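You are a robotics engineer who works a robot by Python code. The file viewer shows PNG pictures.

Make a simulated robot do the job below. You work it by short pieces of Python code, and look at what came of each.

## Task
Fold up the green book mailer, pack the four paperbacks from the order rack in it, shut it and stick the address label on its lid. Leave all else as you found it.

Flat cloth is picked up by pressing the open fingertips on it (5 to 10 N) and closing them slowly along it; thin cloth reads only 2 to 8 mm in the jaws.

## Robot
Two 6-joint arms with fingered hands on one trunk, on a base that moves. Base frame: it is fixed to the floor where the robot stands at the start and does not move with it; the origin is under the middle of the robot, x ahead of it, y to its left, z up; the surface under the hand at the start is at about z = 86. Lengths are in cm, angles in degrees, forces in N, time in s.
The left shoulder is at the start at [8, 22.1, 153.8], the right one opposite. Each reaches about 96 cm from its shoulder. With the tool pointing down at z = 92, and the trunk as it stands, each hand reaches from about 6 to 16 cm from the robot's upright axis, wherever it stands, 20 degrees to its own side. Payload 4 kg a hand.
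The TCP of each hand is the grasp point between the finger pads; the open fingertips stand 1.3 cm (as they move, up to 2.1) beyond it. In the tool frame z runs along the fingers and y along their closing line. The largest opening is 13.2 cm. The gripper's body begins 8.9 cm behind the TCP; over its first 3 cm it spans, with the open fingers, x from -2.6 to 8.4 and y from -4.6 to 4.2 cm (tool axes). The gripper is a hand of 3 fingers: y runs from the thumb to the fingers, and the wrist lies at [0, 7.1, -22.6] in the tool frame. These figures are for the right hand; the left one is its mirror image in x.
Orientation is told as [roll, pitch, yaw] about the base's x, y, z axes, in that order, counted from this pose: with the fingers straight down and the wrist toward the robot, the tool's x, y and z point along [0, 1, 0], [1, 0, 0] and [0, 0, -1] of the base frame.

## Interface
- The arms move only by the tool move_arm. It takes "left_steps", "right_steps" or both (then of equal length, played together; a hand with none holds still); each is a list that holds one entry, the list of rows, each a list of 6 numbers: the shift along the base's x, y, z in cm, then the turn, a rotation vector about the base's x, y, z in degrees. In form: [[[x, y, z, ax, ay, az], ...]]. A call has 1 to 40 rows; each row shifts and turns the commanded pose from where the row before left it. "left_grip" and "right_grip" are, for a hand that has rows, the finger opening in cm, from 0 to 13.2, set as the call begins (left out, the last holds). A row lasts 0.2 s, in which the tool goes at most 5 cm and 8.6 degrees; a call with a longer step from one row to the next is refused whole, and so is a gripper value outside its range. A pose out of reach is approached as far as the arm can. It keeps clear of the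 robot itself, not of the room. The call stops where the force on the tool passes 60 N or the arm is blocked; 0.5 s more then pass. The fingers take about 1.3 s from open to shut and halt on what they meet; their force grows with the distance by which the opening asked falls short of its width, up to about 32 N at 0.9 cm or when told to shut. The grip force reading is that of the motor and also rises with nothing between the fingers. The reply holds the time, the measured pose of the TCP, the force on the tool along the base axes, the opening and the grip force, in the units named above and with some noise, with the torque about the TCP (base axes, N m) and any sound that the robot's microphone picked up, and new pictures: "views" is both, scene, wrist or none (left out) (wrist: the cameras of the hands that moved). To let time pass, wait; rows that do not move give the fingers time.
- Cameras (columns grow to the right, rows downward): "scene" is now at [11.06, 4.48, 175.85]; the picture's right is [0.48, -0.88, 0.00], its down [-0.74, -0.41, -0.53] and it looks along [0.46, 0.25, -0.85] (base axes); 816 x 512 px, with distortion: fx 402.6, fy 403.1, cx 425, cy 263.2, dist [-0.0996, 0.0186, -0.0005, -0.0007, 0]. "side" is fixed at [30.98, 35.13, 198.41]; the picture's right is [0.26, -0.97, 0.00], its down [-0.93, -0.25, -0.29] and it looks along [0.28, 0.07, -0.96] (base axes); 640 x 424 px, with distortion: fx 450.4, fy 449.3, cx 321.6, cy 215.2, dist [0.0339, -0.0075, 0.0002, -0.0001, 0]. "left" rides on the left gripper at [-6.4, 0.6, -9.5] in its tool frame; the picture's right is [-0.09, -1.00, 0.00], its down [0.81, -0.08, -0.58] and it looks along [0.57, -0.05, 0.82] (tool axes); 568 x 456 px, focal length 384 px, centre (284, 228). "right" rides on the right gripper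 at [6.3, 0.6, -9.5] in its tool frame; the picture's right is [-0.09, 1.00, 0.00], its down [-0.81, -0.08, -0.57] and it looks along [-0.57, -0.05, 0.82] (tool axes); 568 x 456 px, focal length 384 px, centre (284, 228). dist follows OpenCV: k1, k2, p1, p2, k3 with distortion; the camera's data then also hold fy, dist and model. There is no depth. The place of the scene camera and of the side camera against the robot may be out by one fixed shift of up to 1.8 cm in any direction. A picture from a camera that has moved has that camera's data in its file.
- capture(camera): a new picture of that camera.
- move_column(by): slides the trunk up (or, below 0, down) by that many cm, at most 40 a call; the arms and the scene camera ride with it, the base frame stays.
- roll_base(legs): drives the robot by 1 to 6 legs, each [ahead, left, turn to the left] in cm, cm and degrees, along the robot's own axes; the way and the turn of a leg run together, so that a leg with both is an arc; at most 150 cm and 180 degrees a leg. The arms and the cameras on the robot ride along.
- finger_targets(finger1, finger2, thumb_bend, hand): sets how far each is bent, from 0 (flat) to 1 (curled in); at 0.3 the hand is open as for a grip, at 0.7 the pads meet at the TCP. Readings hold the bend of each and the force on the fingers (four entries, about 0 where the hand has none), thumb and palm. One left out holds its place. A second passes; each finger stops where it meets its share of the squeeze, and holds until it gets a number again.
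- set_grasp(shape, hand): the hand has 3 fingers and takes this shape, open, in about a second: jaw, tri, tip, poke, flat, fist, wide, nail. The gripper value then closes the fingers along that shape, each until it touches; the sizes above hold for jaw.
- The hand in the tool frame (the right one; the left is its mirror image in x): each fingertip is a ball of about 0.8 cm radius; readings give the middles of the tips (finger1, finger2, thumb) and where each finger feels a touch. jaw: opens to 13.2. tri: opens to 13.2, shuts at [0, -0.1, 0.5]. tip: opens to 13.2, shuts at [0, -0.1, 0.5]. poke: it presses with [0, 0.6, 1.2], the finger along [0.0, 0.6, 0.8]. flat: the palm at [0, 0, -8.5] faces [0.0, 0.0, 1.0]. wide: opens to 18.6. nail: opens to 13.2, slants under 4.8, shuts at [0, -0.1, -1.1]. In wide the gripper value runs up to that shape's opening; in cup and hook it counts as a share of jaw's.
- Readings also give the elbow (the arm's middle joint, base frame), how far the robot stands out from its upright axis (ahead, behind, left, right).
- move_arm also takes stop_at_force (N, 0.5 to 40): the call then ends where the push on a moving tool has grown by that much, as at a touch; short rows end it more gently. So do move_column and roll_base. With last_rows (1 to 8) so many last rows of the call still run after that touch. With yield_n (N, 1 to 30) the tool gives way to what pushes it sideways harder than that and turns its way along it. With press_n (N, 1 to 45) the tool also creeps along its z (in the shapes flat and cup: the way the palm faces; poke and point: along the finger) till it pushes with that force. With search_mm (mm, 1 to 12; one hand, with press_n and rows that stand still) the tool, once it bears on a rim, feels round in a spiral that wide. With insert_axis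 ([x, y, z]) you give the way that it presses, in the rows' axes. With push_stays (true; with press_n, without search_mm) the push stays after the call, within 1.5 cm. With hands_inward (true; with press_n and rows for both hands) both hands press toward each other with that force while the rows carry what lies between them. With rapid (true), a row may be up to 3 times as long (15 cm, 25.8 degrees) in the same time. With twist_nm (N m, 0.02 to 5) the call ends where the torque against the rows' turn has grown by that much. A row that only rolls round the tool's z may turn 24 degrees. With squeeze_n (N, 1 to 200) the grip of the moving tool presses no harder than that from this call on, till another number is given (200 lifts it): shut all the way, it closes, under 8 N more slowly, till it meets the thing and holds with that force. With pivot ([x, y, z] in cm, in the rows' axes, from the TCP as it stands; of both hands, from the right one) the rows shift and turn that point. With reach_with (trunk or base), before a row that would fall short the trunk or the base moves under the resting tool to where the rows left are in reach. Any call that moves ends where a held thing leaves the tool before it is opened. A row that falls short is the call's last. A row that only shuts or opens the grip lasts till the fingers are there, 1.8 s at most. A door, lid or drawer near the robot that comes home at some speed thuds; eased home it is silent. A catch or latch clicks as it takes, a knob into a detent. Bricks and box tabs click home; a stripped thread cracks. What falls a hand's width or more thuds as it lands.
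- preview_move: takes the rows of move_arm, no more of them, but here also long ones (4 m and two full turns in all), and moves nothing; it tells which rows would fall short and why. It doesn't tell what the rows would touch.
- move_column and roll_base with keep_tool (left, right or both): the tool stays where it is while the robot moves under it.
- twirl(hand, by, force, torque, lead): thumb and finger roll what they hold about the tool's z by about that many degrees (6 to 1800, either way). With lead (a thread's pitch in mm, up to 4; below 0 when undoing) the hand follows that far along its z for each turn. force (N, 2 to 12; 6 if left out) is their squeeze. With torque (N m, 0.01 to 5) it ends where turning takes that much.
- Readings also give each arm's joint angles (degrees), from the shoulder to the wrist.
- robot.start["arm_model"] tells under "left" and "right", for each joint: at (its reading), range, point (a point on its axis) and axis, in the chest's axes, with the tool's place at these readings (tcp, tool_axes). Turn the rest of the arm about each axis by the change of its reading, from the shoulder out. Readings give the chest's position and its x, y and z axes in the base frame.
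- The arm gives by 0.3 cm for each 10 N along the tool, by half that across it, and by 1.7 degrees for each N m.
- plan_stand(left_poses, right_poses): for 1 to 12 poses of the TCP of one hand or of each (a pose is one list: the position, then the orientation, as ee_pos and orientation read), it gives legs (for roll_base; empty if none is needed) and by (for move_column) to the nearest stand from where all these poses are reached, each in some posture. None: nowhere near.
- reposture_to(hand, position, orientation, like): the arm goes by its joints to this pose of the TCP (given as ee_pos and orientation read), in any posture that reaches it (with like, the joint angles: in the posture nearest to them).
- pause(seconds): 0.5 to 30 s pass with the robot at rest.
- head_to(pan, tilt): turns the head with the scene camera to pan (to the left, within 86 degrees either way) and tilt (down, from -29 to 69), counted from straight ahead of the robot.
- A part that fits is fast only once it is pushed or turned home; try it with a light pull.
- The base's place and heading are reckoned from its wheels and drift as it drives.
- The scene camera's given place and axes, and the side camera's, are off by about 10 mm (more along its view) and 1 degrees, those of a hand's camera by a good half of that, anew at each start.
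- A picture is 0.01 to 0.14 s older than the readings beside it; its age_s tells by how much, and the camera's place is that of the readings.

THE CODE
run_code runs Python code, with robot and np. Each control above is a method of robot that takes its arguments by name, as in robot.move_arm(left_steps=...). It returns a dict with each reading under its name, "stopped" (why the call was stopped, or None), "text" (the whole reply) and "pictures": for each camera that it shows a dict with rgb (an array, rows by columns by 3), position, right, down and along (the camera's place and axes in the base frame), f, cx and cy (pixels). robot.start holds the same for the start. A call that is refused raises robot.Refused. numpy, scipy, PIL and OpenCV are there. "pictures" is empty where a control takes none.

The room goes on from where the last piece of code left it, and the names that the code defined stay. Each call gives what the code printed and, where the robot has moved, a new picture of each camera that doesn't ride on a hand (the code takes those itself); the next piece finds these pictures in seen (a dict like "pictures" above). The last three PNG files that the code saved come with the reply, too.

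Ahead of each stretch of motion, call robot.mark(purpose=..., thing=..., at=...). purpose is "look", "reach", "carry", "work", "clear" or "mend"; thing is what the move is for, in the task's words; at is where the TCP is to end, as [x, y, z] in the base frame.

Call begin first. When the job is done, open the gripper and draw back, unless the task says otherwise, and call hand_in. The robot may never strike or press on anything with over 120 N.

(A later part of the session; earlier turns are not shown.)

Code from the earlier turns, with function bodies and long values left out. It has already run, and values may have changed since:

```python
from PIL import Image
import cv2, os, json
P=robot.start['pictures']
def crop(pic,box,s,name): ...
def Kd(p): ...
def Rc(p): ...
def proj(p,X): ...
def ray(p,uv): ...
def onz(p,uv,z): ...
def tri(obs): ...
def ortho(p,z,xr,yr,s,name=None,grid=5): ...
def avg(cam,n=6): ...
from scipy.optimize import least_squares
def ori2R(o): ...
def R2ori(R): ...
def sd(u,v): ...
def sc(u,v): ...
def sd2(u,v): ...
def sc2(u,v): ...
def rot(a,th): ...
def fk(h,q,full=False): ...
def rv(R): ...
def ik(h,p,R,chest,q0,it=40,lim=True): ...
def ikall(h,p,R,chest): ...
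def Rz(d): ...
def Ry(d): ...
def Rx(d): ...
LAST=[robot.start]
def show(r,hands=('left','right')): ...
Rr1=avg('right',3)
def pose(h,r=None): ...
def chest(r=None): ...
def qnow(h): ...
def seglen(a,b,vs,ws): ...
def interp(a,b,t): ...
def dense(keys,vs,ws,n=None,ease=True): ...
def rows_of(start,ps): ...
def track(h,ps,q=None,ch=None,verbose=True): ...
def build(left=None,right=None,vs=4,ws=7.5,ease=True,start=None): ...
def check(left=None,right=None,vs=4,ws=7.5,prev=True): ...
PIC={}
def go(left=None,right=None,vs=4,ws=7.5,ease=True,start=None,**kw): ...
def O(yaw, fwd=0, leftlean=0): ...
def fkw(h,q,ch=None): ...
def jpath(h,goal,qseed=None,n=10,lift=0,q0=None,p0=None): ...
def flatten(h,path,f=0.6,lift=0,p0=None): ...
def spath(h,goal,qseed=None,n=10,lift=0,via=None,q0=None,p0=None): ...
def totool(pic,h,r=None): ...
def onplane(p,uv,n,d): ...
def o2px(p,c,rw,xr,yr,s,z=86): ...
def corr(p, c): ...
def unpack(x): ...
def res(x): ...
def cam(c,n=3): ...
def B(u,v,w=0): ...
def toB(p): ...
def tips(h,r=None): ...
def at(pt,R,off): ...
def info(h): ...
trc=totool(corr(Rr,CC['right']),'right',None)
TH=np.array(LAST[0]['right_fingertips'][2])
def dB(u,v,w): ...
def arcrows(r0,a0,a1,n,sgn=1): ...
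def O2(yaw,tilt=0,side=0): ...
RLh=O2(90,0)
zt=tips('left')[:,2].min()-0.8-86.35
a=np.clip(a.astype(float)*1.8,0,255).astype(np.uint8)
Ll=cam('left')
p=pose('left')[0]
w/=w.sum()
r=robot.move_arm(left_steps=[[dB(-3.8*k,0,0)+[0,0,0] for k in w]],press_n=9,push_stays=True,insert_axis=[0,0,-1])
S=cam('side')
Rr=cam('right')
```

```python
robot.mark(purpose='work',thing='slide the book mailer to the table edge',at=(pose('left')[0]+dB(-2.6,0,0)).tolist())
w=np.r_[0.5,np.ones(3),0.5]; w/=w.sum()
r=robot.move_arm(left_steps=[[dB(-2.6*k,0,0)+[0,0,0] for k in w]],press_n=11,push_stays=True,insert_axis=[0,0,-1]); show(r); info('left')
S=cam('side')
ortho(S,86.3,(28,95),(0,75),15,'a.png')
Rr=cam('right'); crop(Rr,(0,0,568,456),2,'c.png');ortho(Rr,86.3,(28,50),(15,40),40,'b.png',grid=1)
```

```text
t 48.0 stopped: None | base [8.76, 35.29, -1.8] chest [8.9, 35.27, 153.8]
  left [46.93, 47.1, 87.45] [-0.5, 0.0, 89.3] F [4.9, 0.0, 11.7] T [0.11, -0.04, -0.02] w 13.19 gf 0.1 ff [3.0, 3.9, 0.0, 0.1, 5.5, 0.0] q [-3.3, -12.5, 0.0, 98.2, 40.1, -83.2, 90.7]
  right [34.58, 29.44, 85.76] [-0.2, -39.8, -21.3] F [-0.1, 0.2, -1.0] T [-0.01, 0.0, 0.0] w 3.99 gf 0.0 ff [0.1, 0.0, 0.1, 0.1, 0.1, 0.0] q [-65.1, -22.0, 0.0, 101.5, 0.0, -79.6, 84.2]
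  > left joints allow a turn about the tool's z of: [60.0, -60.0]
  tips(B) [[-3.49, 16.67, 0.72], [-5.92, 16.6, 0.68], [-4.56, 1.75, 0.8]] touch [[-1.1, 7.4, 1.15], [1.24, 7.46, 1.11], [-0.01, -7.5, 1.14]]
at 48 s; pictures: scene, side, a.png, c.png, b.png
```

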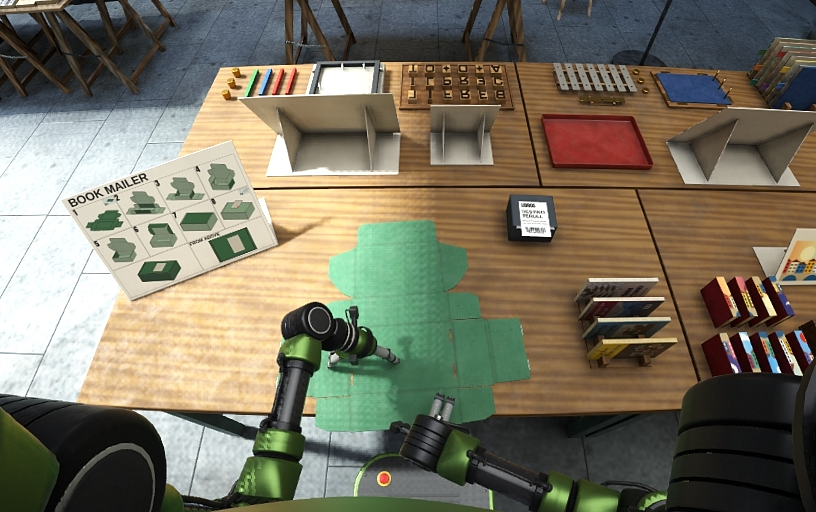

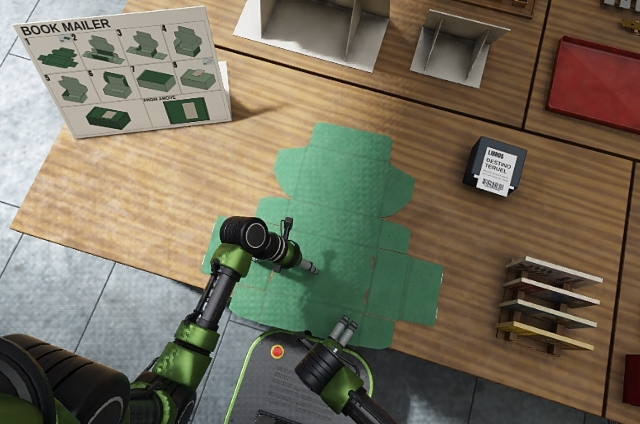

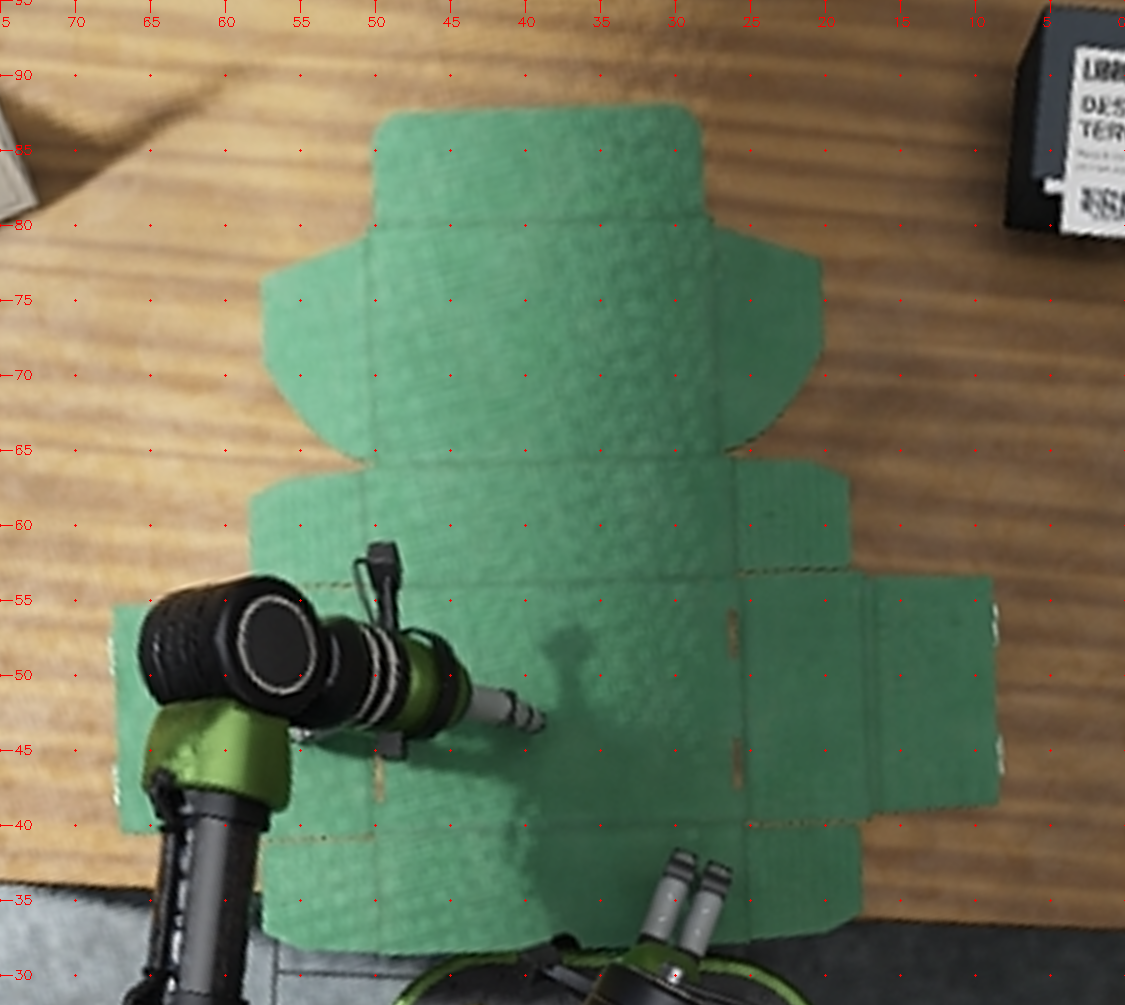

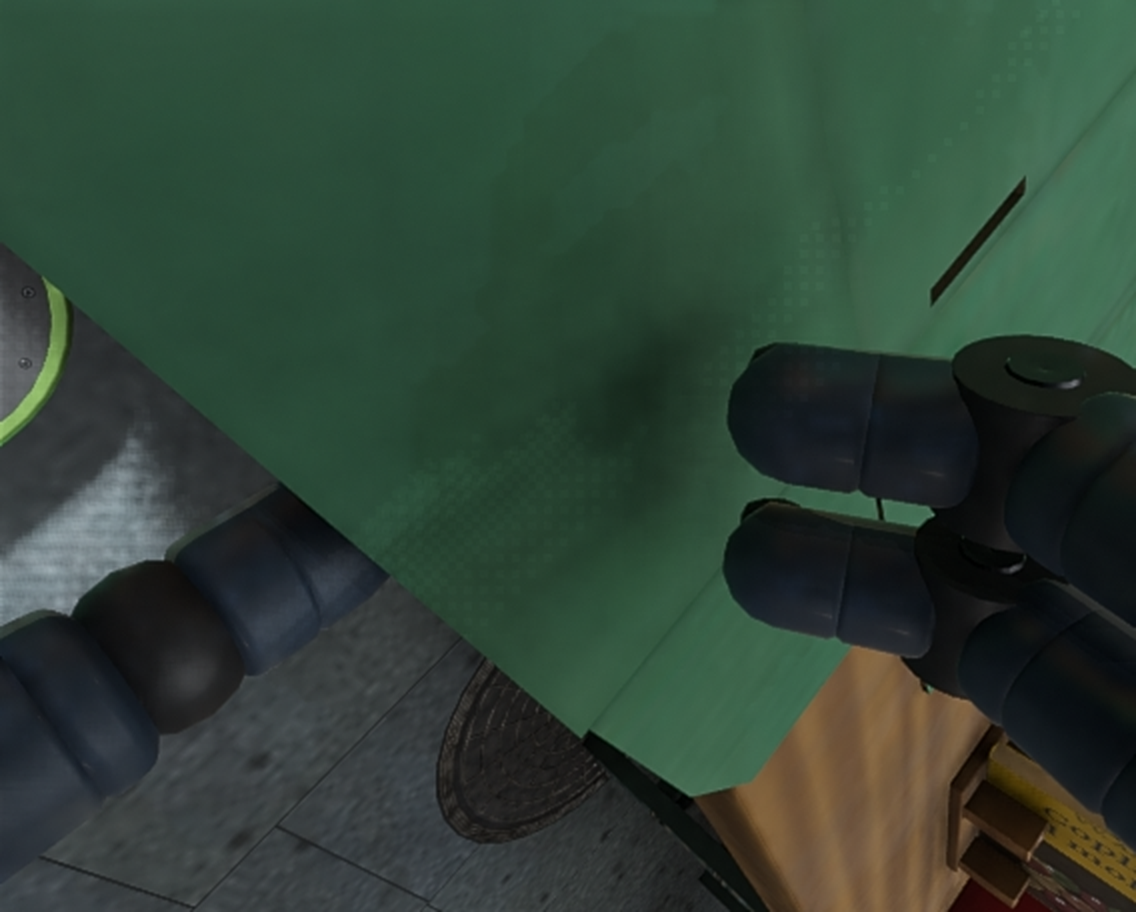

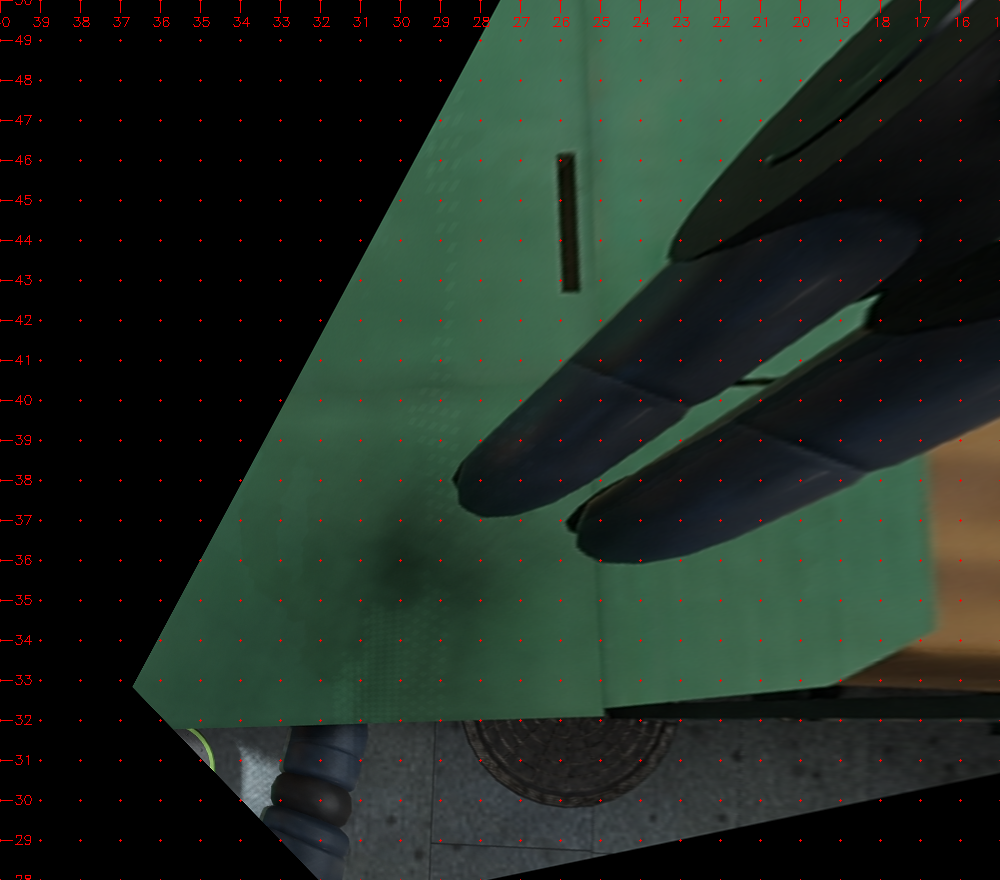

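```python
YAW=1.9; BC=np.array([47.97,37.9,86.3])
UC=8.15
def fw(th,rho,v,d=1.0):
    t=np.radians(th); return B(-UC-rho*np.cos(t)-d*np.sin(t),v,rho*np.sin(t)-d*np.cos(t))
RS=pose('right')[1]
path=[[32.7,30.5,84.9],[32.9,30.5,86.2],[33.05,30.5,87.1]]+[fw(th,rho,-7.2) for th,rho in [(25,6.6),(35,6.4),(45,6.3),(55,6.3),(65,6.3),(75,6.3),(85,6.3),(95,6.3),(105,6.3),(112,6.3)]]
print(np.array(path))
Rk=[at(p,RS,TH) for p in path]
check(right=Rk,vs=1.0)
robot.mark(purpose='work',thing='fold up the front wall',at=Rk[-1][0].tolist())
r=go(right=Rk,vs=1.0,views='wrist'); info('right'); show(r,('left',))
crop(PIC['right'],(0,0,568,456),2,'a.png'); S=cam('side'); crop(S,(190,170,460,360),4,'b.png')
```

```text
[[32.7  30.5  84.9 ]
 [32.9  30.5  86.2 ]
 [33.05 30.5  87.1 ]
 [33.66 30.22 88.18]
 [34.25 30.24 89.15]
 [34.9  30.26 90.05]
 [35.63 30.29 90.89]
 [36.5  30.32 91.59]
 [37.47 30.35 92.13]
 [38.52 30.38 92.49]
 [39.62 30.42 92.66]
 [40.73 30.46 92.64]
 [41.5  30.48 92.52]]
right n 16 maxerr 0.02 bad [] min [-63. -22. 101.   0. -94.  66.] max [-47. -15. 112.   0. -80.  83.] end [-47. -15. 109.   0. -94.  66.] step 2.0
every row is in reach
right fingertips at the last pose, as now bent (base frame): [[46.0, 30.0, 96.1], [45.1, 27.8, 96.1], [41.4, 30.5, 92.5]]
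t 51.7 stopped: None | base [8.76, 35.29, -1.8] chest [8.73, 35.31, 153.79]
  right [43.88, 29.39, 93.43] [-0.4, -39.9, -20.9] F [-3.4, 0.3, -0.9] T [0.01, 0.05, 0.05] w 3.89 gf 0.1 ff [0.0, 0.1, 0.1, 0.0, 4.1, 0.0] q [-47.4, -15.5, 0.0, 109.7, 0.0, -94.5, 66.2]
  > right joints allow a turn about the tool's z of: [90.0, -40.0]
  tips(B) [[-2.51, -7.81, 9.75], [-3.55, -9.98, 9.74], [-7.01, -7.22, 6.24]] touch [None, None, [0.48, -2.62, -0.25]]
t 51.7 stopped: None | base [8.76, 35.29, -1.8] chest [8.73, 35.31, 153.79]
  left [46.87, 47.09, 87.45] [-0.3, 0.1, 89.7] F [3.9, 0.0, 12.4] T [0.03, -0.04, 0.2] w 13.2 gf 0.1 ff [3.1, 3.0, 0.1, 0.0, 6.1, 0.1] q [-3.4, -12.6, 0.0, 98.3, 40.1, -83.0, 91.1]
  > right joints allow a turn about the tool's z of: [90.0, -40.0]
at 52 s; pictures: scene, side, a.png, b.png
```

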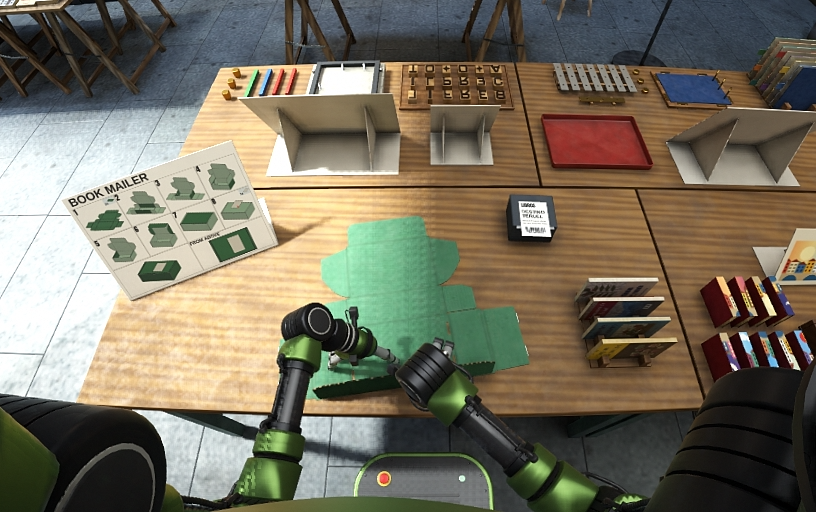

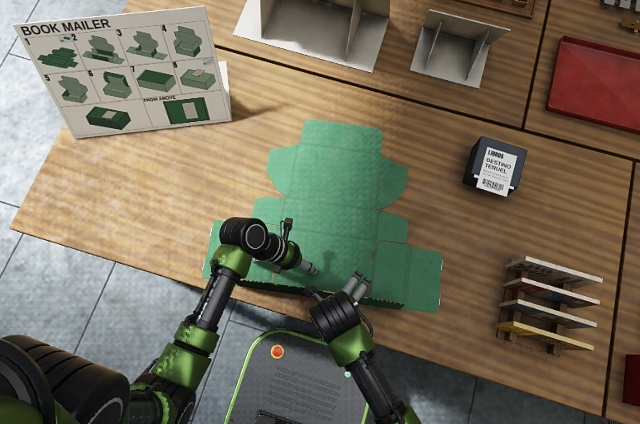

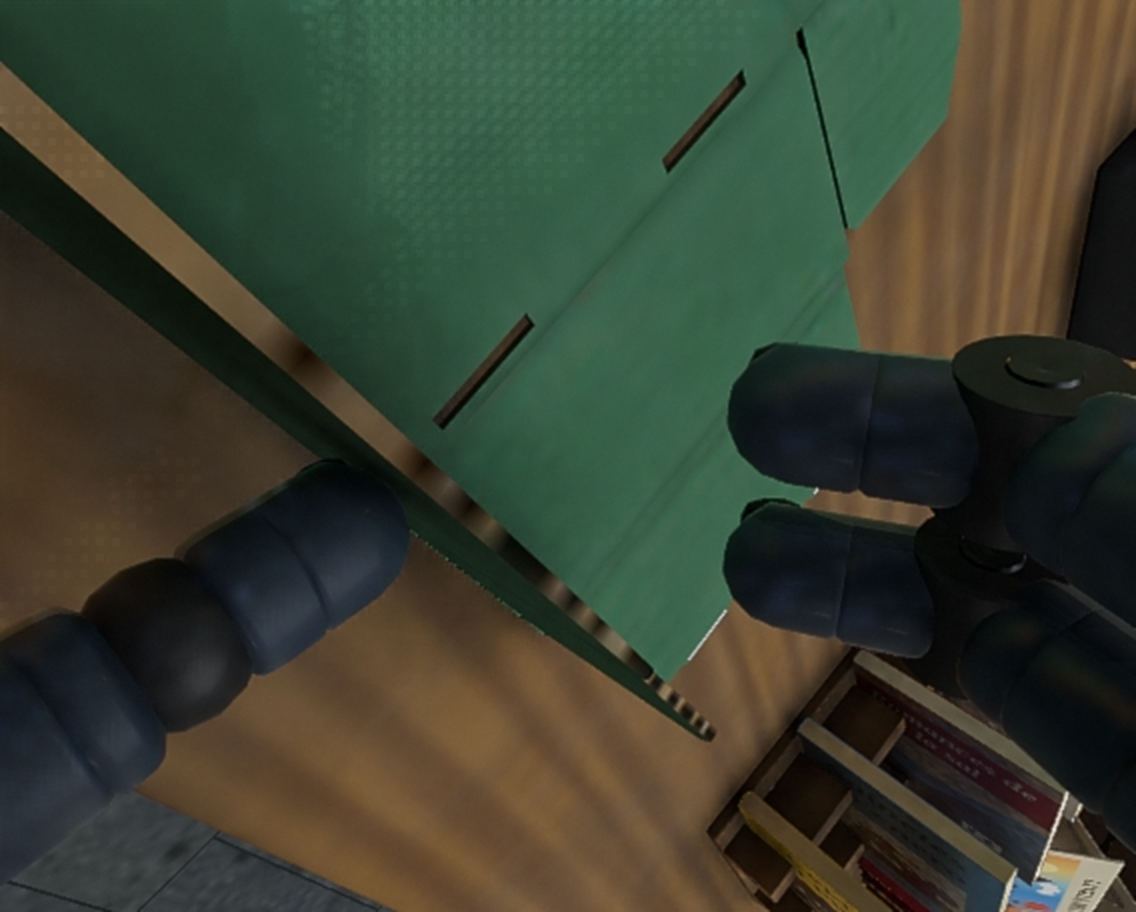

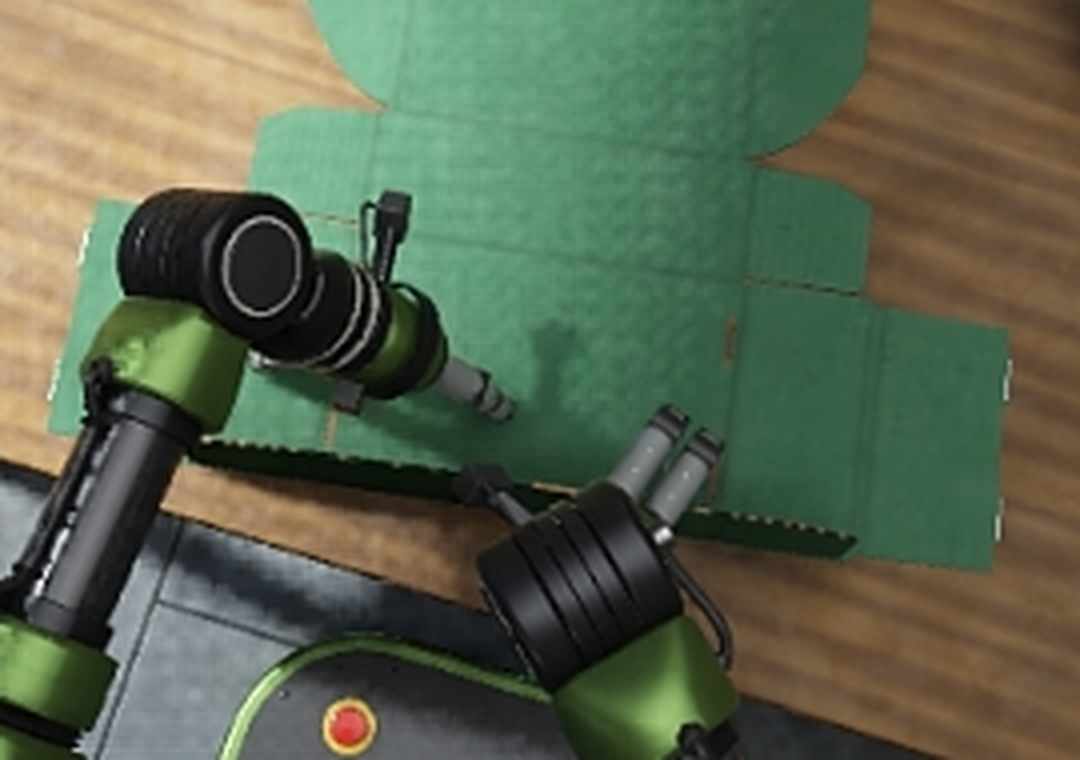

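```python
T_=0.3
DIM=dict(uc=8.15,vc=12.55,ve=12.25,H=8.15,ho=8.05,br=0.85,hi=7.85,L=15.9,vl=11.55,tk=7.5)
def hinge(p,ax,deg):
    R=rot(ax,np.radians(deg)); M=np.eye(4); M[:3,:3]=R; M[:3,3]=np.array(p)-R@np.array(p,float); return M
def model(s):
    d=DIM; uc,vc,ve,H=d['uc'],d['vc'],d['ve'],d['H']; hz=-0.15
    W=np.eye(4); W[:3,:3]=Rz(s['yaw'])@Ry(s.get('pitch',0))@Rx(s.get('roll',0)); W[:3,3]=[s['x'],s['y'],s.get('z',86.3)]
    g=lambda k:s.get(k,0.); out={}
    out['base']=(W,[(-uc,-vc),(uc,-vc),(uc,vc),(-uc,vc)])
    F=W@hinge((-uc,0,hz),(0,1,0),g('F')); Bk=W@hinge((uc,0,hz),(0,-1,0),g('B'))
    out['F']=(F,[(-uc,-ve),(-uc-H,-ve),(-uc-H,-1.1),(-uc-H+1.1,0),(-uc-H,1.1),(-uc-H,ve),(-uc,ve)])
    out['B']=(Bk,[(uc,-ve),(uc+H,-ve),(uc+H,ve),(uc,ve)])
    Ld=Bk@hinge((uc+H,0,hz),(0,-1,0),g('lid')); u1=uc+H; u2=u1+d['L']; vl=d['vl']
    out['lid']=(Ld,[(u1,-vl),(u2,-vl),(u2,vl),(u1,vl)])
    out['tuck']=(Ld@hinge((u2,0,hz),(0,-1,0),g('tuck')),[(u2,-11),(u2+6,-11),(u2+7.1,-10.5),(u2+7.5,-9.4),(u2+7.5,9.4),(u2+7.1,10.5),(u2+6,11),(u2,11)])
    for n,sg in (('L',1),('R',-1)):
        ax=(sg,0,0)
        for k,M,su in (('eF',F,-1),('eB',Bk,1)):
            out[k+n]=(M@hinge((0,sg*ve,hz),ax,g(k+n)),[(su*a,sg*b) for a,b in [(8.45,ve),(8.45,19.9),(14.6,19.9),(15.8,17.3),(16.1,ve)]])
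        O_=W@hinge((0,sg*vc,hz),ax,g('o'+n)); v1=vc+d['ho']; v2=v1+d['br']; v3=v2+d['hi']
        out['o'+n]=(O_,[(-8.1,sg*vc),(8.1,sg*vc),(8.1,sg*v1),(-8.1,sg*v1)])
        Br=O_@hinge((0,sg*v1,hz),ax,g('i'+n)/2+g('d'+n)); out['b'+n]=(Br,[(-7.7,sg*v1),(7.7,sg*v1),(7.7,sg*v2),(-7.7,sg*v2)])
        out['i'+n]=(Br@hinge((0,sg*v2,hz),ax,g('i'+n)/2-g('d'+n)),[(-7.6,sg*v2),(7.6,sg*v2),(7.6,sg*v3),(-7.6,sg*v3)])
        out['w'+n]=(Ld@hinge((0,sg*vl,hz),ax,g('w'+n)),[(a,sg*b) for a,b in [(u1+0.3,vl),(u1+1.1,13.6),(u1+2.6,15.5),(u1+4.6,17.1),(u1+7.2,18.7),(u1+12.6,18.7),(u2-0.5,vl)]])
        for j,uu in enumerate((-4.3,4.3)): out['s%d%s'%(j,n)]=(W,[(uu-1.7,sg*11.75),(uu+1.7,sg*11.75),(uu+1.7,sg*12.2),(uu-1.7,sg*12.2)])
    return out
def mp(s,k,u,v,w=0.,m=None): return ((m or model(s))[k][0]@np.array([u,v,w,1.]))[:3]
def overlay(p,s,box=None,sc_=2,name='a.png',gain=1.0,col=(255,40,40)):
    h,w=p['rgb'].shape[:2]; box=box or (0,0,w,h)
    im=np.array(Image.fromarray(np.clip(p['rgb']*float(gain),0,255).astype(np.uint8)).crop(box).resize((int((box[2]-box[0])*sc_),int((box[3]-box[1])*sc_)),Image.LANCZOS))
    if s is not None:
      for k,(M,poly) in model(s).items():
        P3=np.array([(M@np.array([a,b,0,1.]))[:3] for a,b in poly+poly[:1]])
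        for i in range(len(P3)-1):
            X=np.linspace(P3[i],P3[i+1],12); ok=((X-p['position'])@np.array(p['along']))>1.5
            if ok.sum()<2: continue
            uv=(proj(p,X[ok])+0.5-box[:2])*sc_-0.5
            cv2.polylines(im,[np.clip(uv*16,-1e6,1e6).astype(np.int32)],False,col,1,cv2.LINE_AA,4)
    if name: Image.fromarray(im).save(name)
    return im
def fit(s,free,ob):
    # ob: (picture, panel, (u,v[,w]), pixel)
    def f(x):
        t=dict(s); t.update(zip(free,x)); m=model(t)
        return np.concatenate([proj(p,mp(t,k,*uv,m=m))[0]-np.array(px) for p,k,uv,px in ob]+[0.002*(np.array(x)-[s.get(k,0) for k in free])])
    so=least_squares(f,[s.get(k,0.) for k in free]); t=dict(s); t.update(zip(free,[round(float(v),2) for v in so.x])); print({k:t[k] for k in free},'res',np.abs(so.fun[:-len(free)]).round(1)); return t
def px(box,sc_,u,v): return (box[0]+(u+0.5)/sc_-0.5,box[1]+(v+0.5)/sc_-0.5)
Rr=cam('right'); bx=(190,170,460,360)
st=dict(x=48.5,y=37.9,yaw=6,F=100)
st=fit(st,['x','y','yaw','F'],[(S,'iR',(7.6,-29.3),px(bx,4,1008,330)),(S,'iR',(-7.6,-29.3),px(bx,4,992,571)),(S,'iL',(7.6,29.3),px(bx,4,98,199)),(S,'iL',(-7.6,29.3),px(bx,4,48,432)),
 (Rr,'base',(4.3,-11.97),(352.5,60)),(Rr,'base',(-4.3,-11.97),(243,184)),(Rr,'F',(-16.3,-12.25,-0.15),(325,336))])
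overlay(S,st,(190,100,460,360),4,'a.png'); overlay(Rr,st,None,2,'b.png'); C=cam('scene'); overlay(C,st,(260,200,550,420),4,'c.png')
```

```text
{'x': 49.11, 'y': 37.94, 'yaw': 6.82, 'F': 94.24} res [0.3 1.  0.5 0.6 0.1 0.4 0.1 0.6 0.8 1.3 2.  0.2 2.3 1.5]
at 52 s; pictures: a.png, b.png, c.png
```

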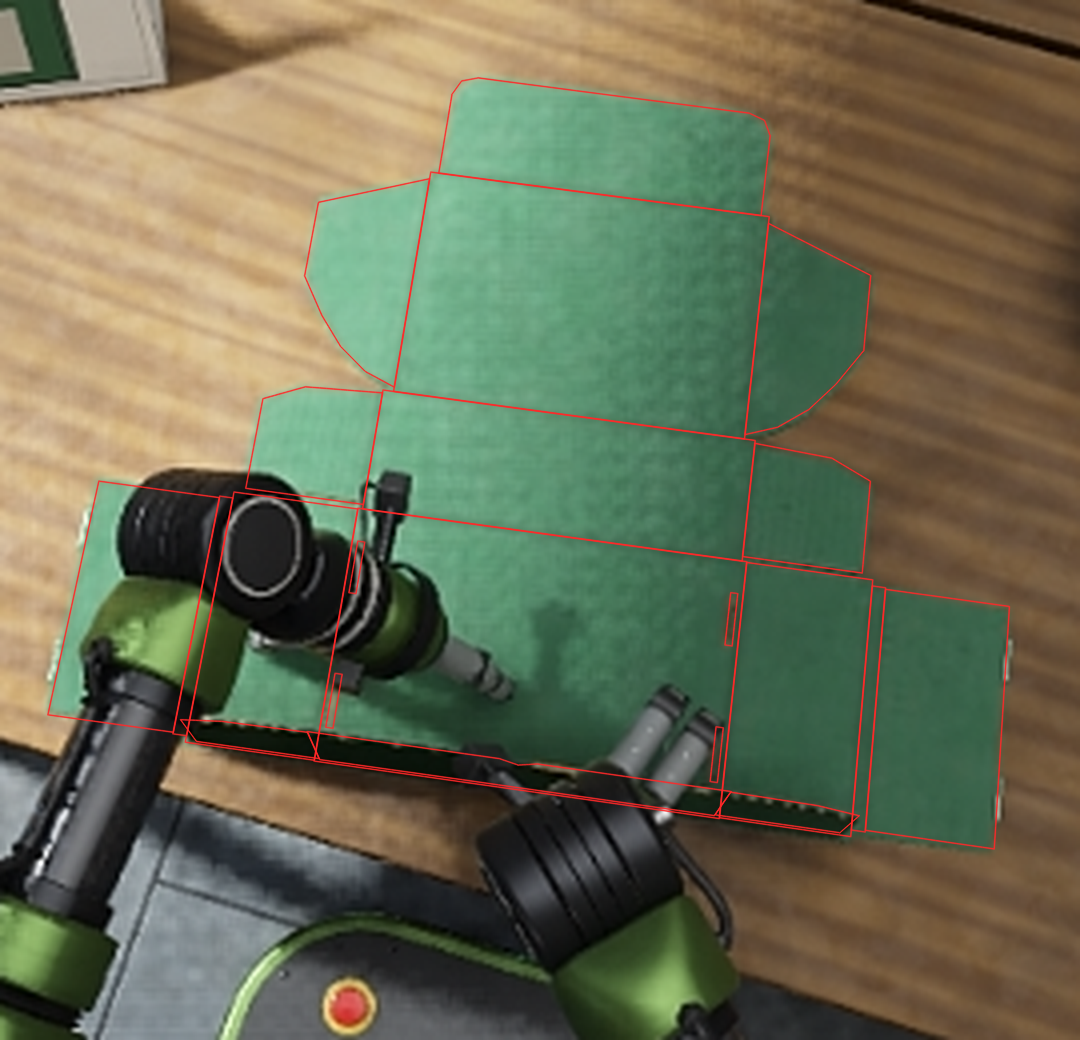

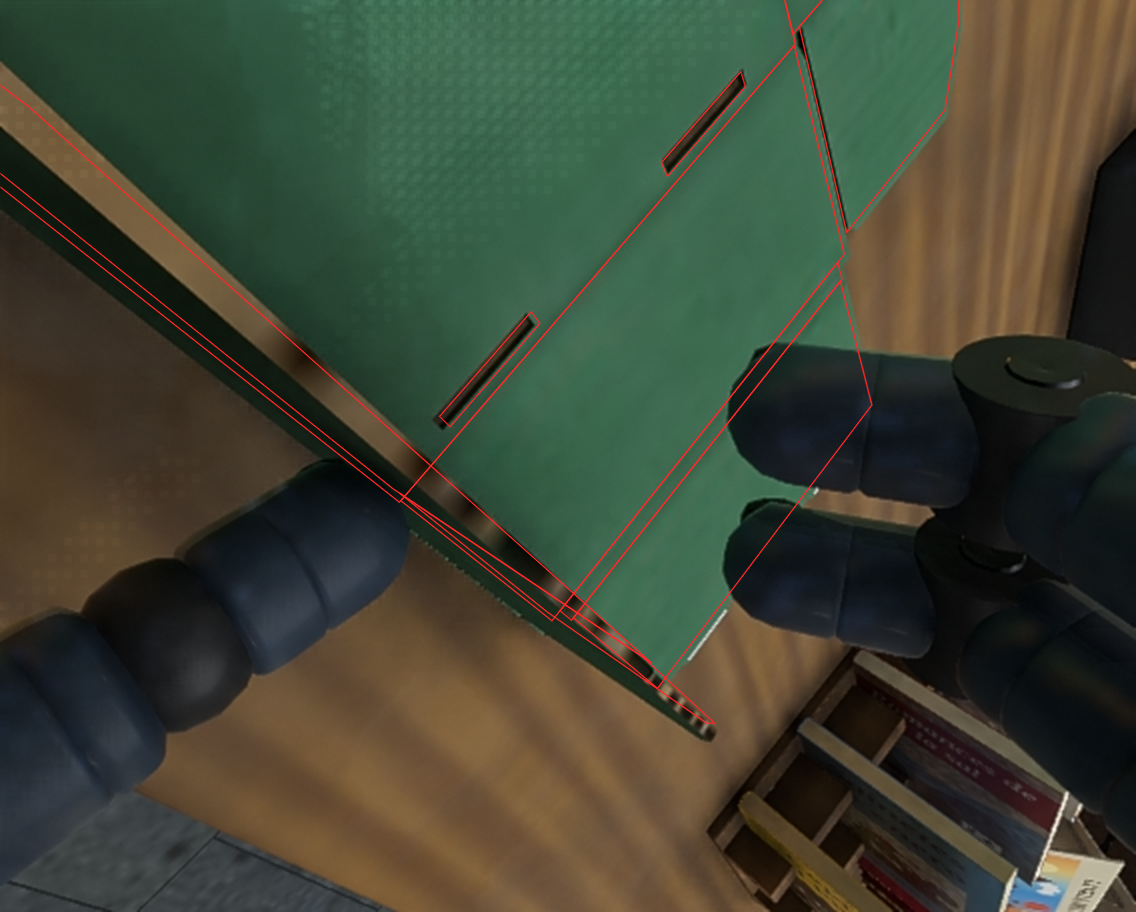

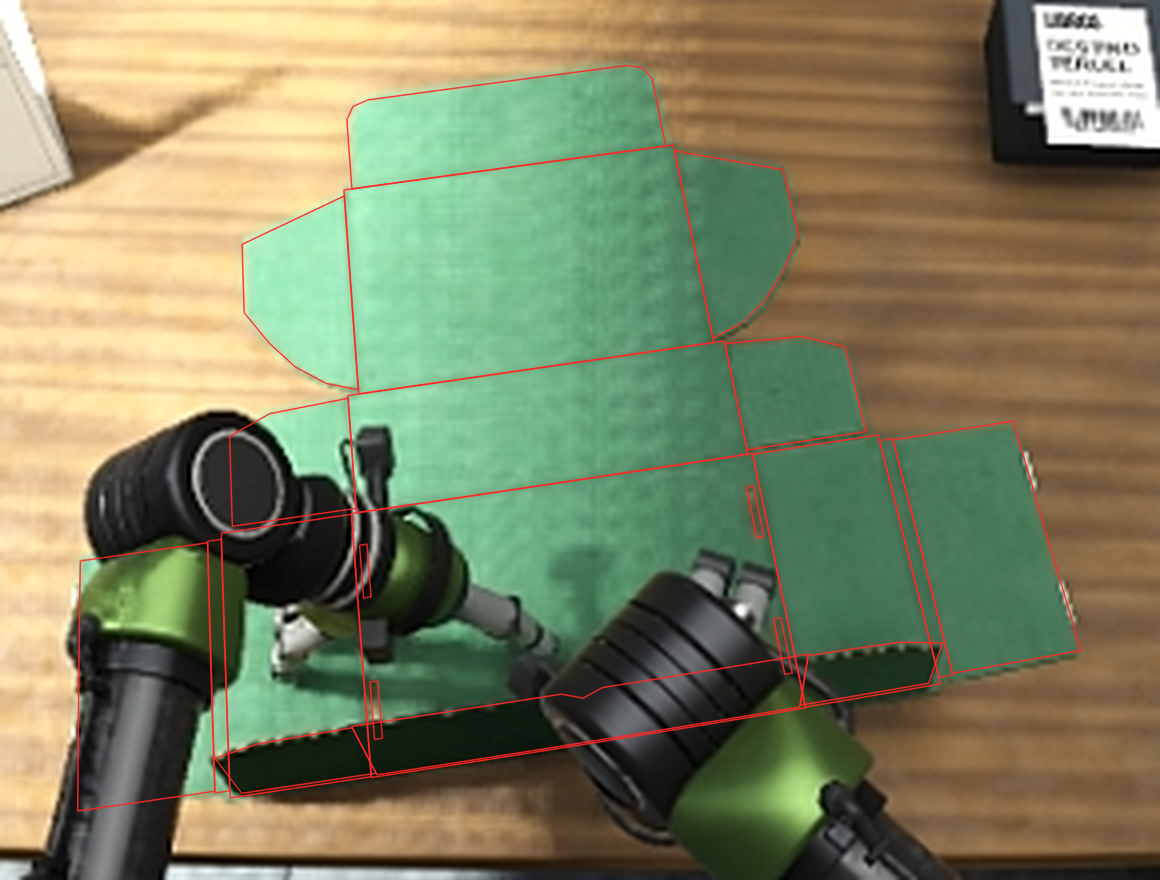

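```python
def setframe(s):
    global YAW,BC
    YAW=s['yaw']; BC=np.array([s['x'],s['y'],86.3])
setframe(st); info('right'); info('left')
r=robot.move_arm(left_steps=[[[0,0,0,0,0,0]]*2],press_n=24,push_stays=True,insert_axis=[0,0,-1]); show(r,('left',))
Rk=[at(fw(th,6.7,-6.0,1.1),RS,TH) for th in (104,113,122)]
robot.mark(purpose='work',thing='fold up the front wall',at=Rk[-1][0].tolist())
r=go(right=Rk,vs=0.7); info('right'); show(r,('left',))
S=cam('side');Rr=cam('right');C=cam('scene'); st['F']=120
overlay(S,st,(190,100,460,360),4,'a.png'); overlay(Rr,st,None,2,'b.png'); overlay(C,st,(260,200,550,420),4,'c.png')
```

```text
tips(B) [[-4.31, -7.47, 9.75], [-5.53, -9.55, 9.74], [-8.74, -6.5, 6.24]] touch [None, None, [0.48, -2.62, -0.25]]
  tips(B) [[1.03, 16.7, 0.64], [-1.44, 16.82, 0.67], [-2.06, 1.85, 0.66]] touch [[-1.15, 7.48, 1.17], [1.14, 7.38, 1.13], [0.05, -7.51, 1.06]]
t 52.8 stopped: None | base [8.76, 35.29, -1.8] chest [8.58, 35.25, 153.8]
  left [46.76, 47.12, 87.24] [-0.3, -0.2, 89.6] F [1.4, 0.4, 23.7] T [0.21, 0.05, 0.2] w 13.16 gf 0.1 ff [3.8, 9.3, 0.0, 0.0, 10.2, 0.0] q [-3.5, -12.5, 0.0, 98.0, 40.0, -82.8, 91.1]
  > left joints allow a turn about the tool's z of: [60.0, -60.0]
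t 54.6 stopped: None | base [8.76, 35.29, -1.8] chest [8.58, 35.29, 153.73]
  right [47.14, 30.23, 93.56] [-0.6, -39.8, -21.3] F [-4.1, -1.8, 0.2] T [0.0, 0.1, 0.04] w 3.97 gf 0.1 ff [0.0, 0.0, 0.0, 0.0, 3.9, 0.1] q [-44.3, -11.1, 0.0, 105.9, 0.1, -95.2, 63.6]
  > right joints allow a turn about the tool's z of: [90.0, -40.0]
  tips(B) [[-0.96, -7.04, 9.88], [-2.21, -9.1, 9.87], [-5.48, -6.03, 6.39]] touch [None, None, [0.49, -2.85, -0.23]]
t 54.6 stopped: None | base [8.76, 35.29, -1.8] chest [8.58, 35.29, 153.73]
  left [46.76, 47.17, 87.21] [-0.4, -0.1, 89.8] F [1.4, 1.2, 24.2] T [0.21, -0.1, 0.18] w 13.03 gf 0.0 ff [9.3, 3.6, 0.0, 0.0, 10.5, 0.0] q [-3.5, -12.5, 0.0, 98.0, 39.9, -82.7, 91.0]
  > right joints allow a turn about the tool's z of: [90.0, -40.0]
at 55 s; pictures: scene, side, a.png, b.png, c.png
```

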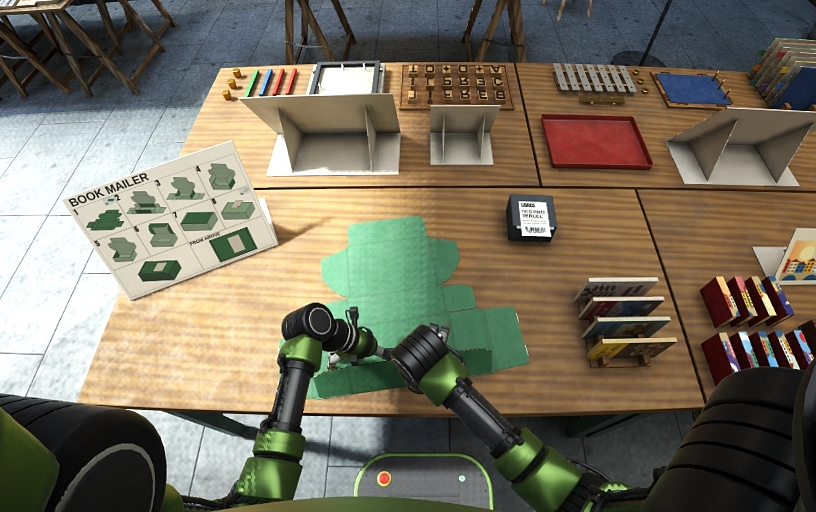

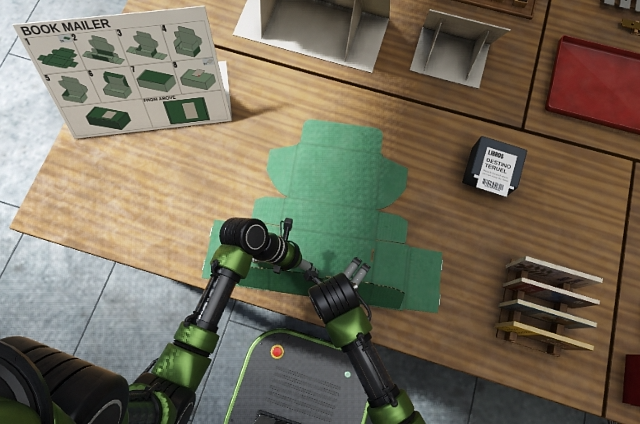

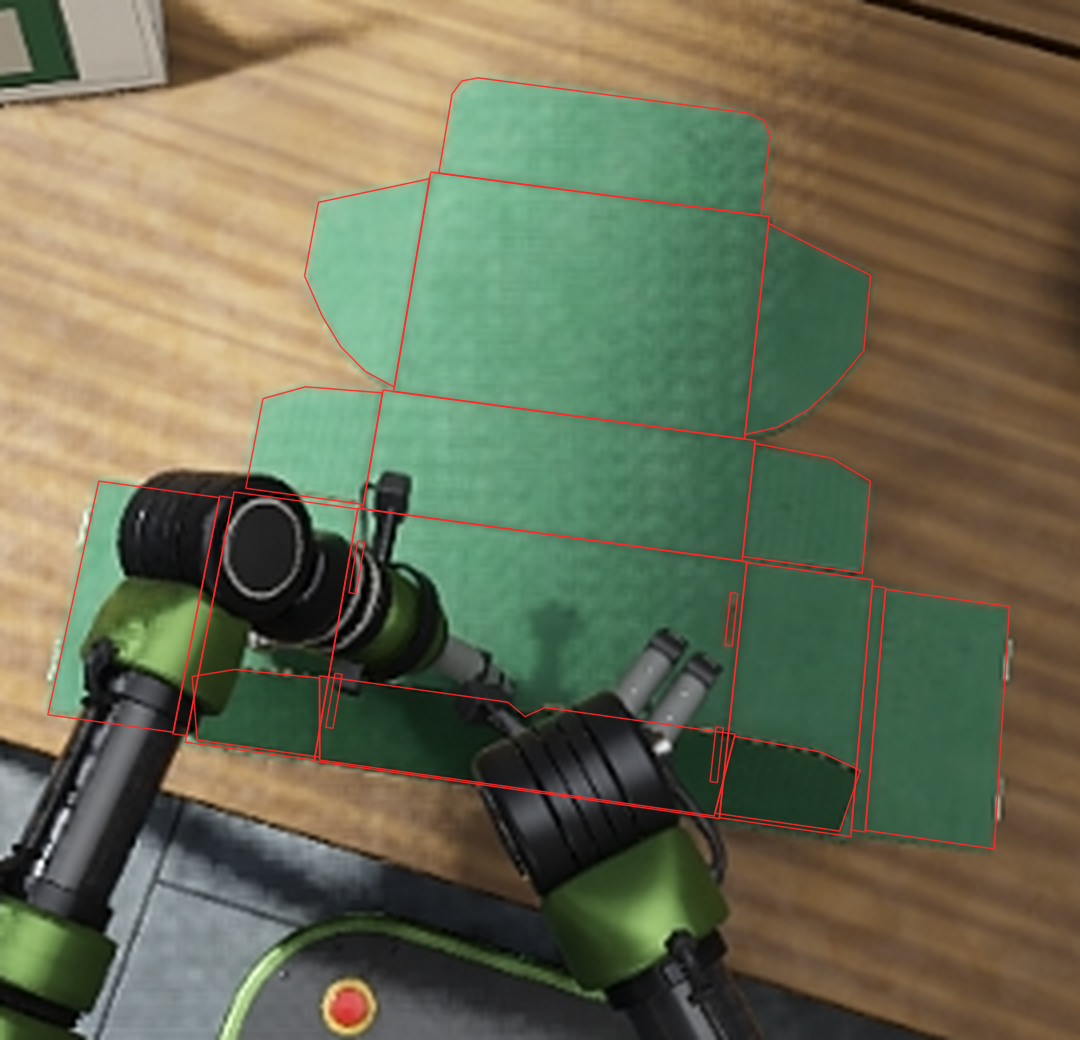

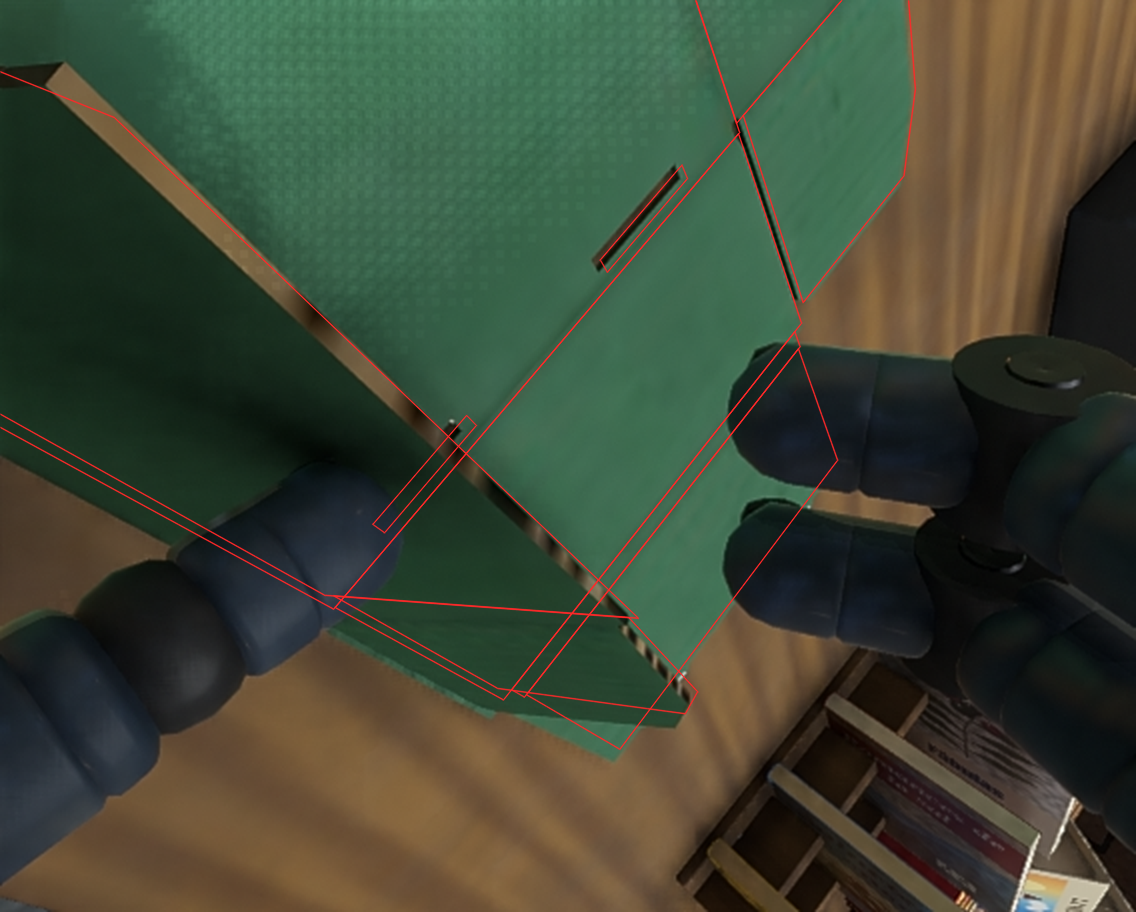

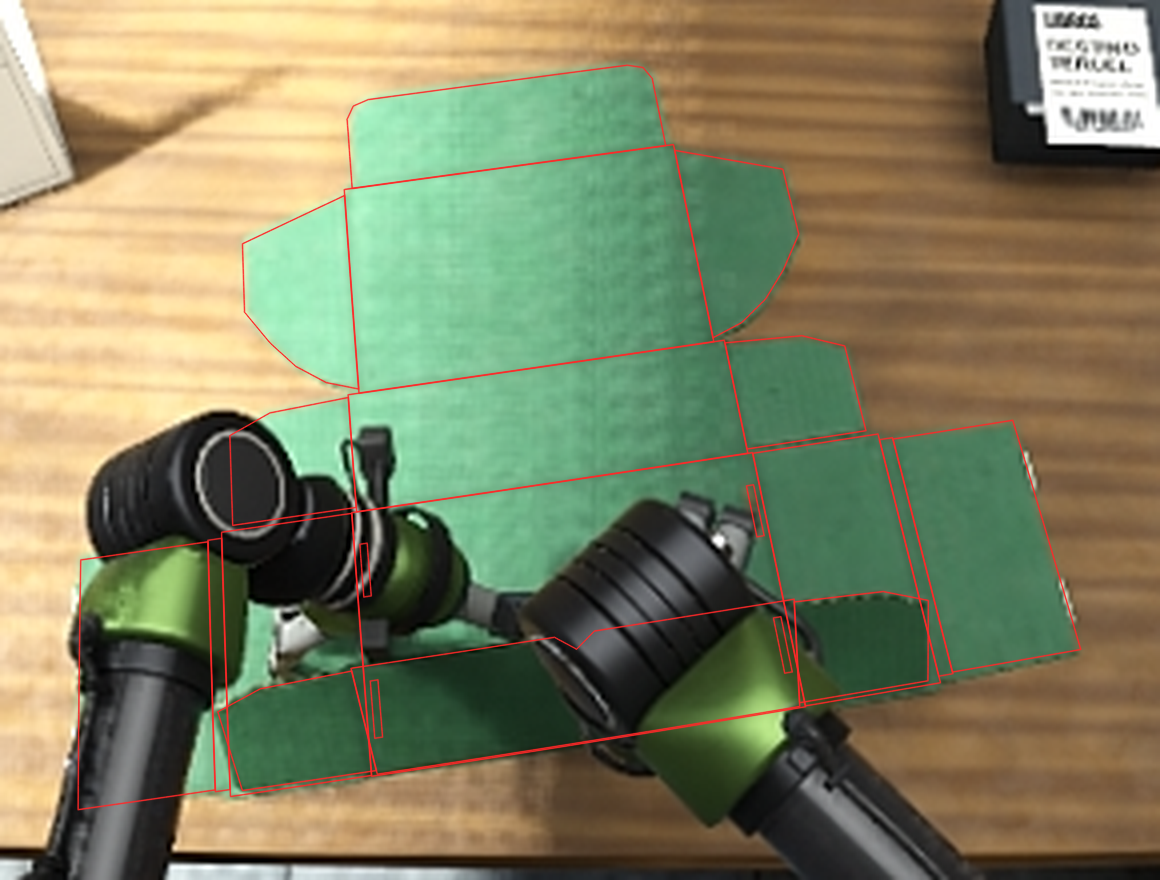

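```python
Rk=[at(fw(th,6.7,-6.0,1.1),RS,TH) for th in (105,88)]
robot.mark(purpose='clear',thing='front wall of the book mailer',at=Rk[-1][0].tolist())
r=go(right=Rk,vs=1.2); info('right')
S=cam('side');Rr=cam('right');C=cam('scene'); st['F']=90
overlay(Rr,st,None,2,'b.png'); overlay(C,st,(260,200,550,420),4,'c.png')
```

```text
t 57.2 stopped: None | base [8.76, 35.29, -1.8] chest [8.64, 35.19, 153.86]
  right [43.3, 29.69, 93.72] [0.3, -39.6, -21.7] F [-0.5, -1.2, -0.2] T [0.02, 0.01, 0.02] w 4.09 gf 0.2 ff [0.0, 0.1, 0.0, 0.1, 0.5, 0.0] q [-48.6, -16.1, 0.0, 110.5, 0.4, -94.4, 67.9]
  > right joints allow a turn about the tool's z of: [90.0, -40.0]
  tips(B) [[-4.85, -7.14, 10.05], [-6.08, -9.21, 10.01], [-9.45, -5.99, 6.47]] touch [None, None, [0.4, -2.44, -0.76]]
at 57 s; pictures: scene, side, b.png, c.png
```

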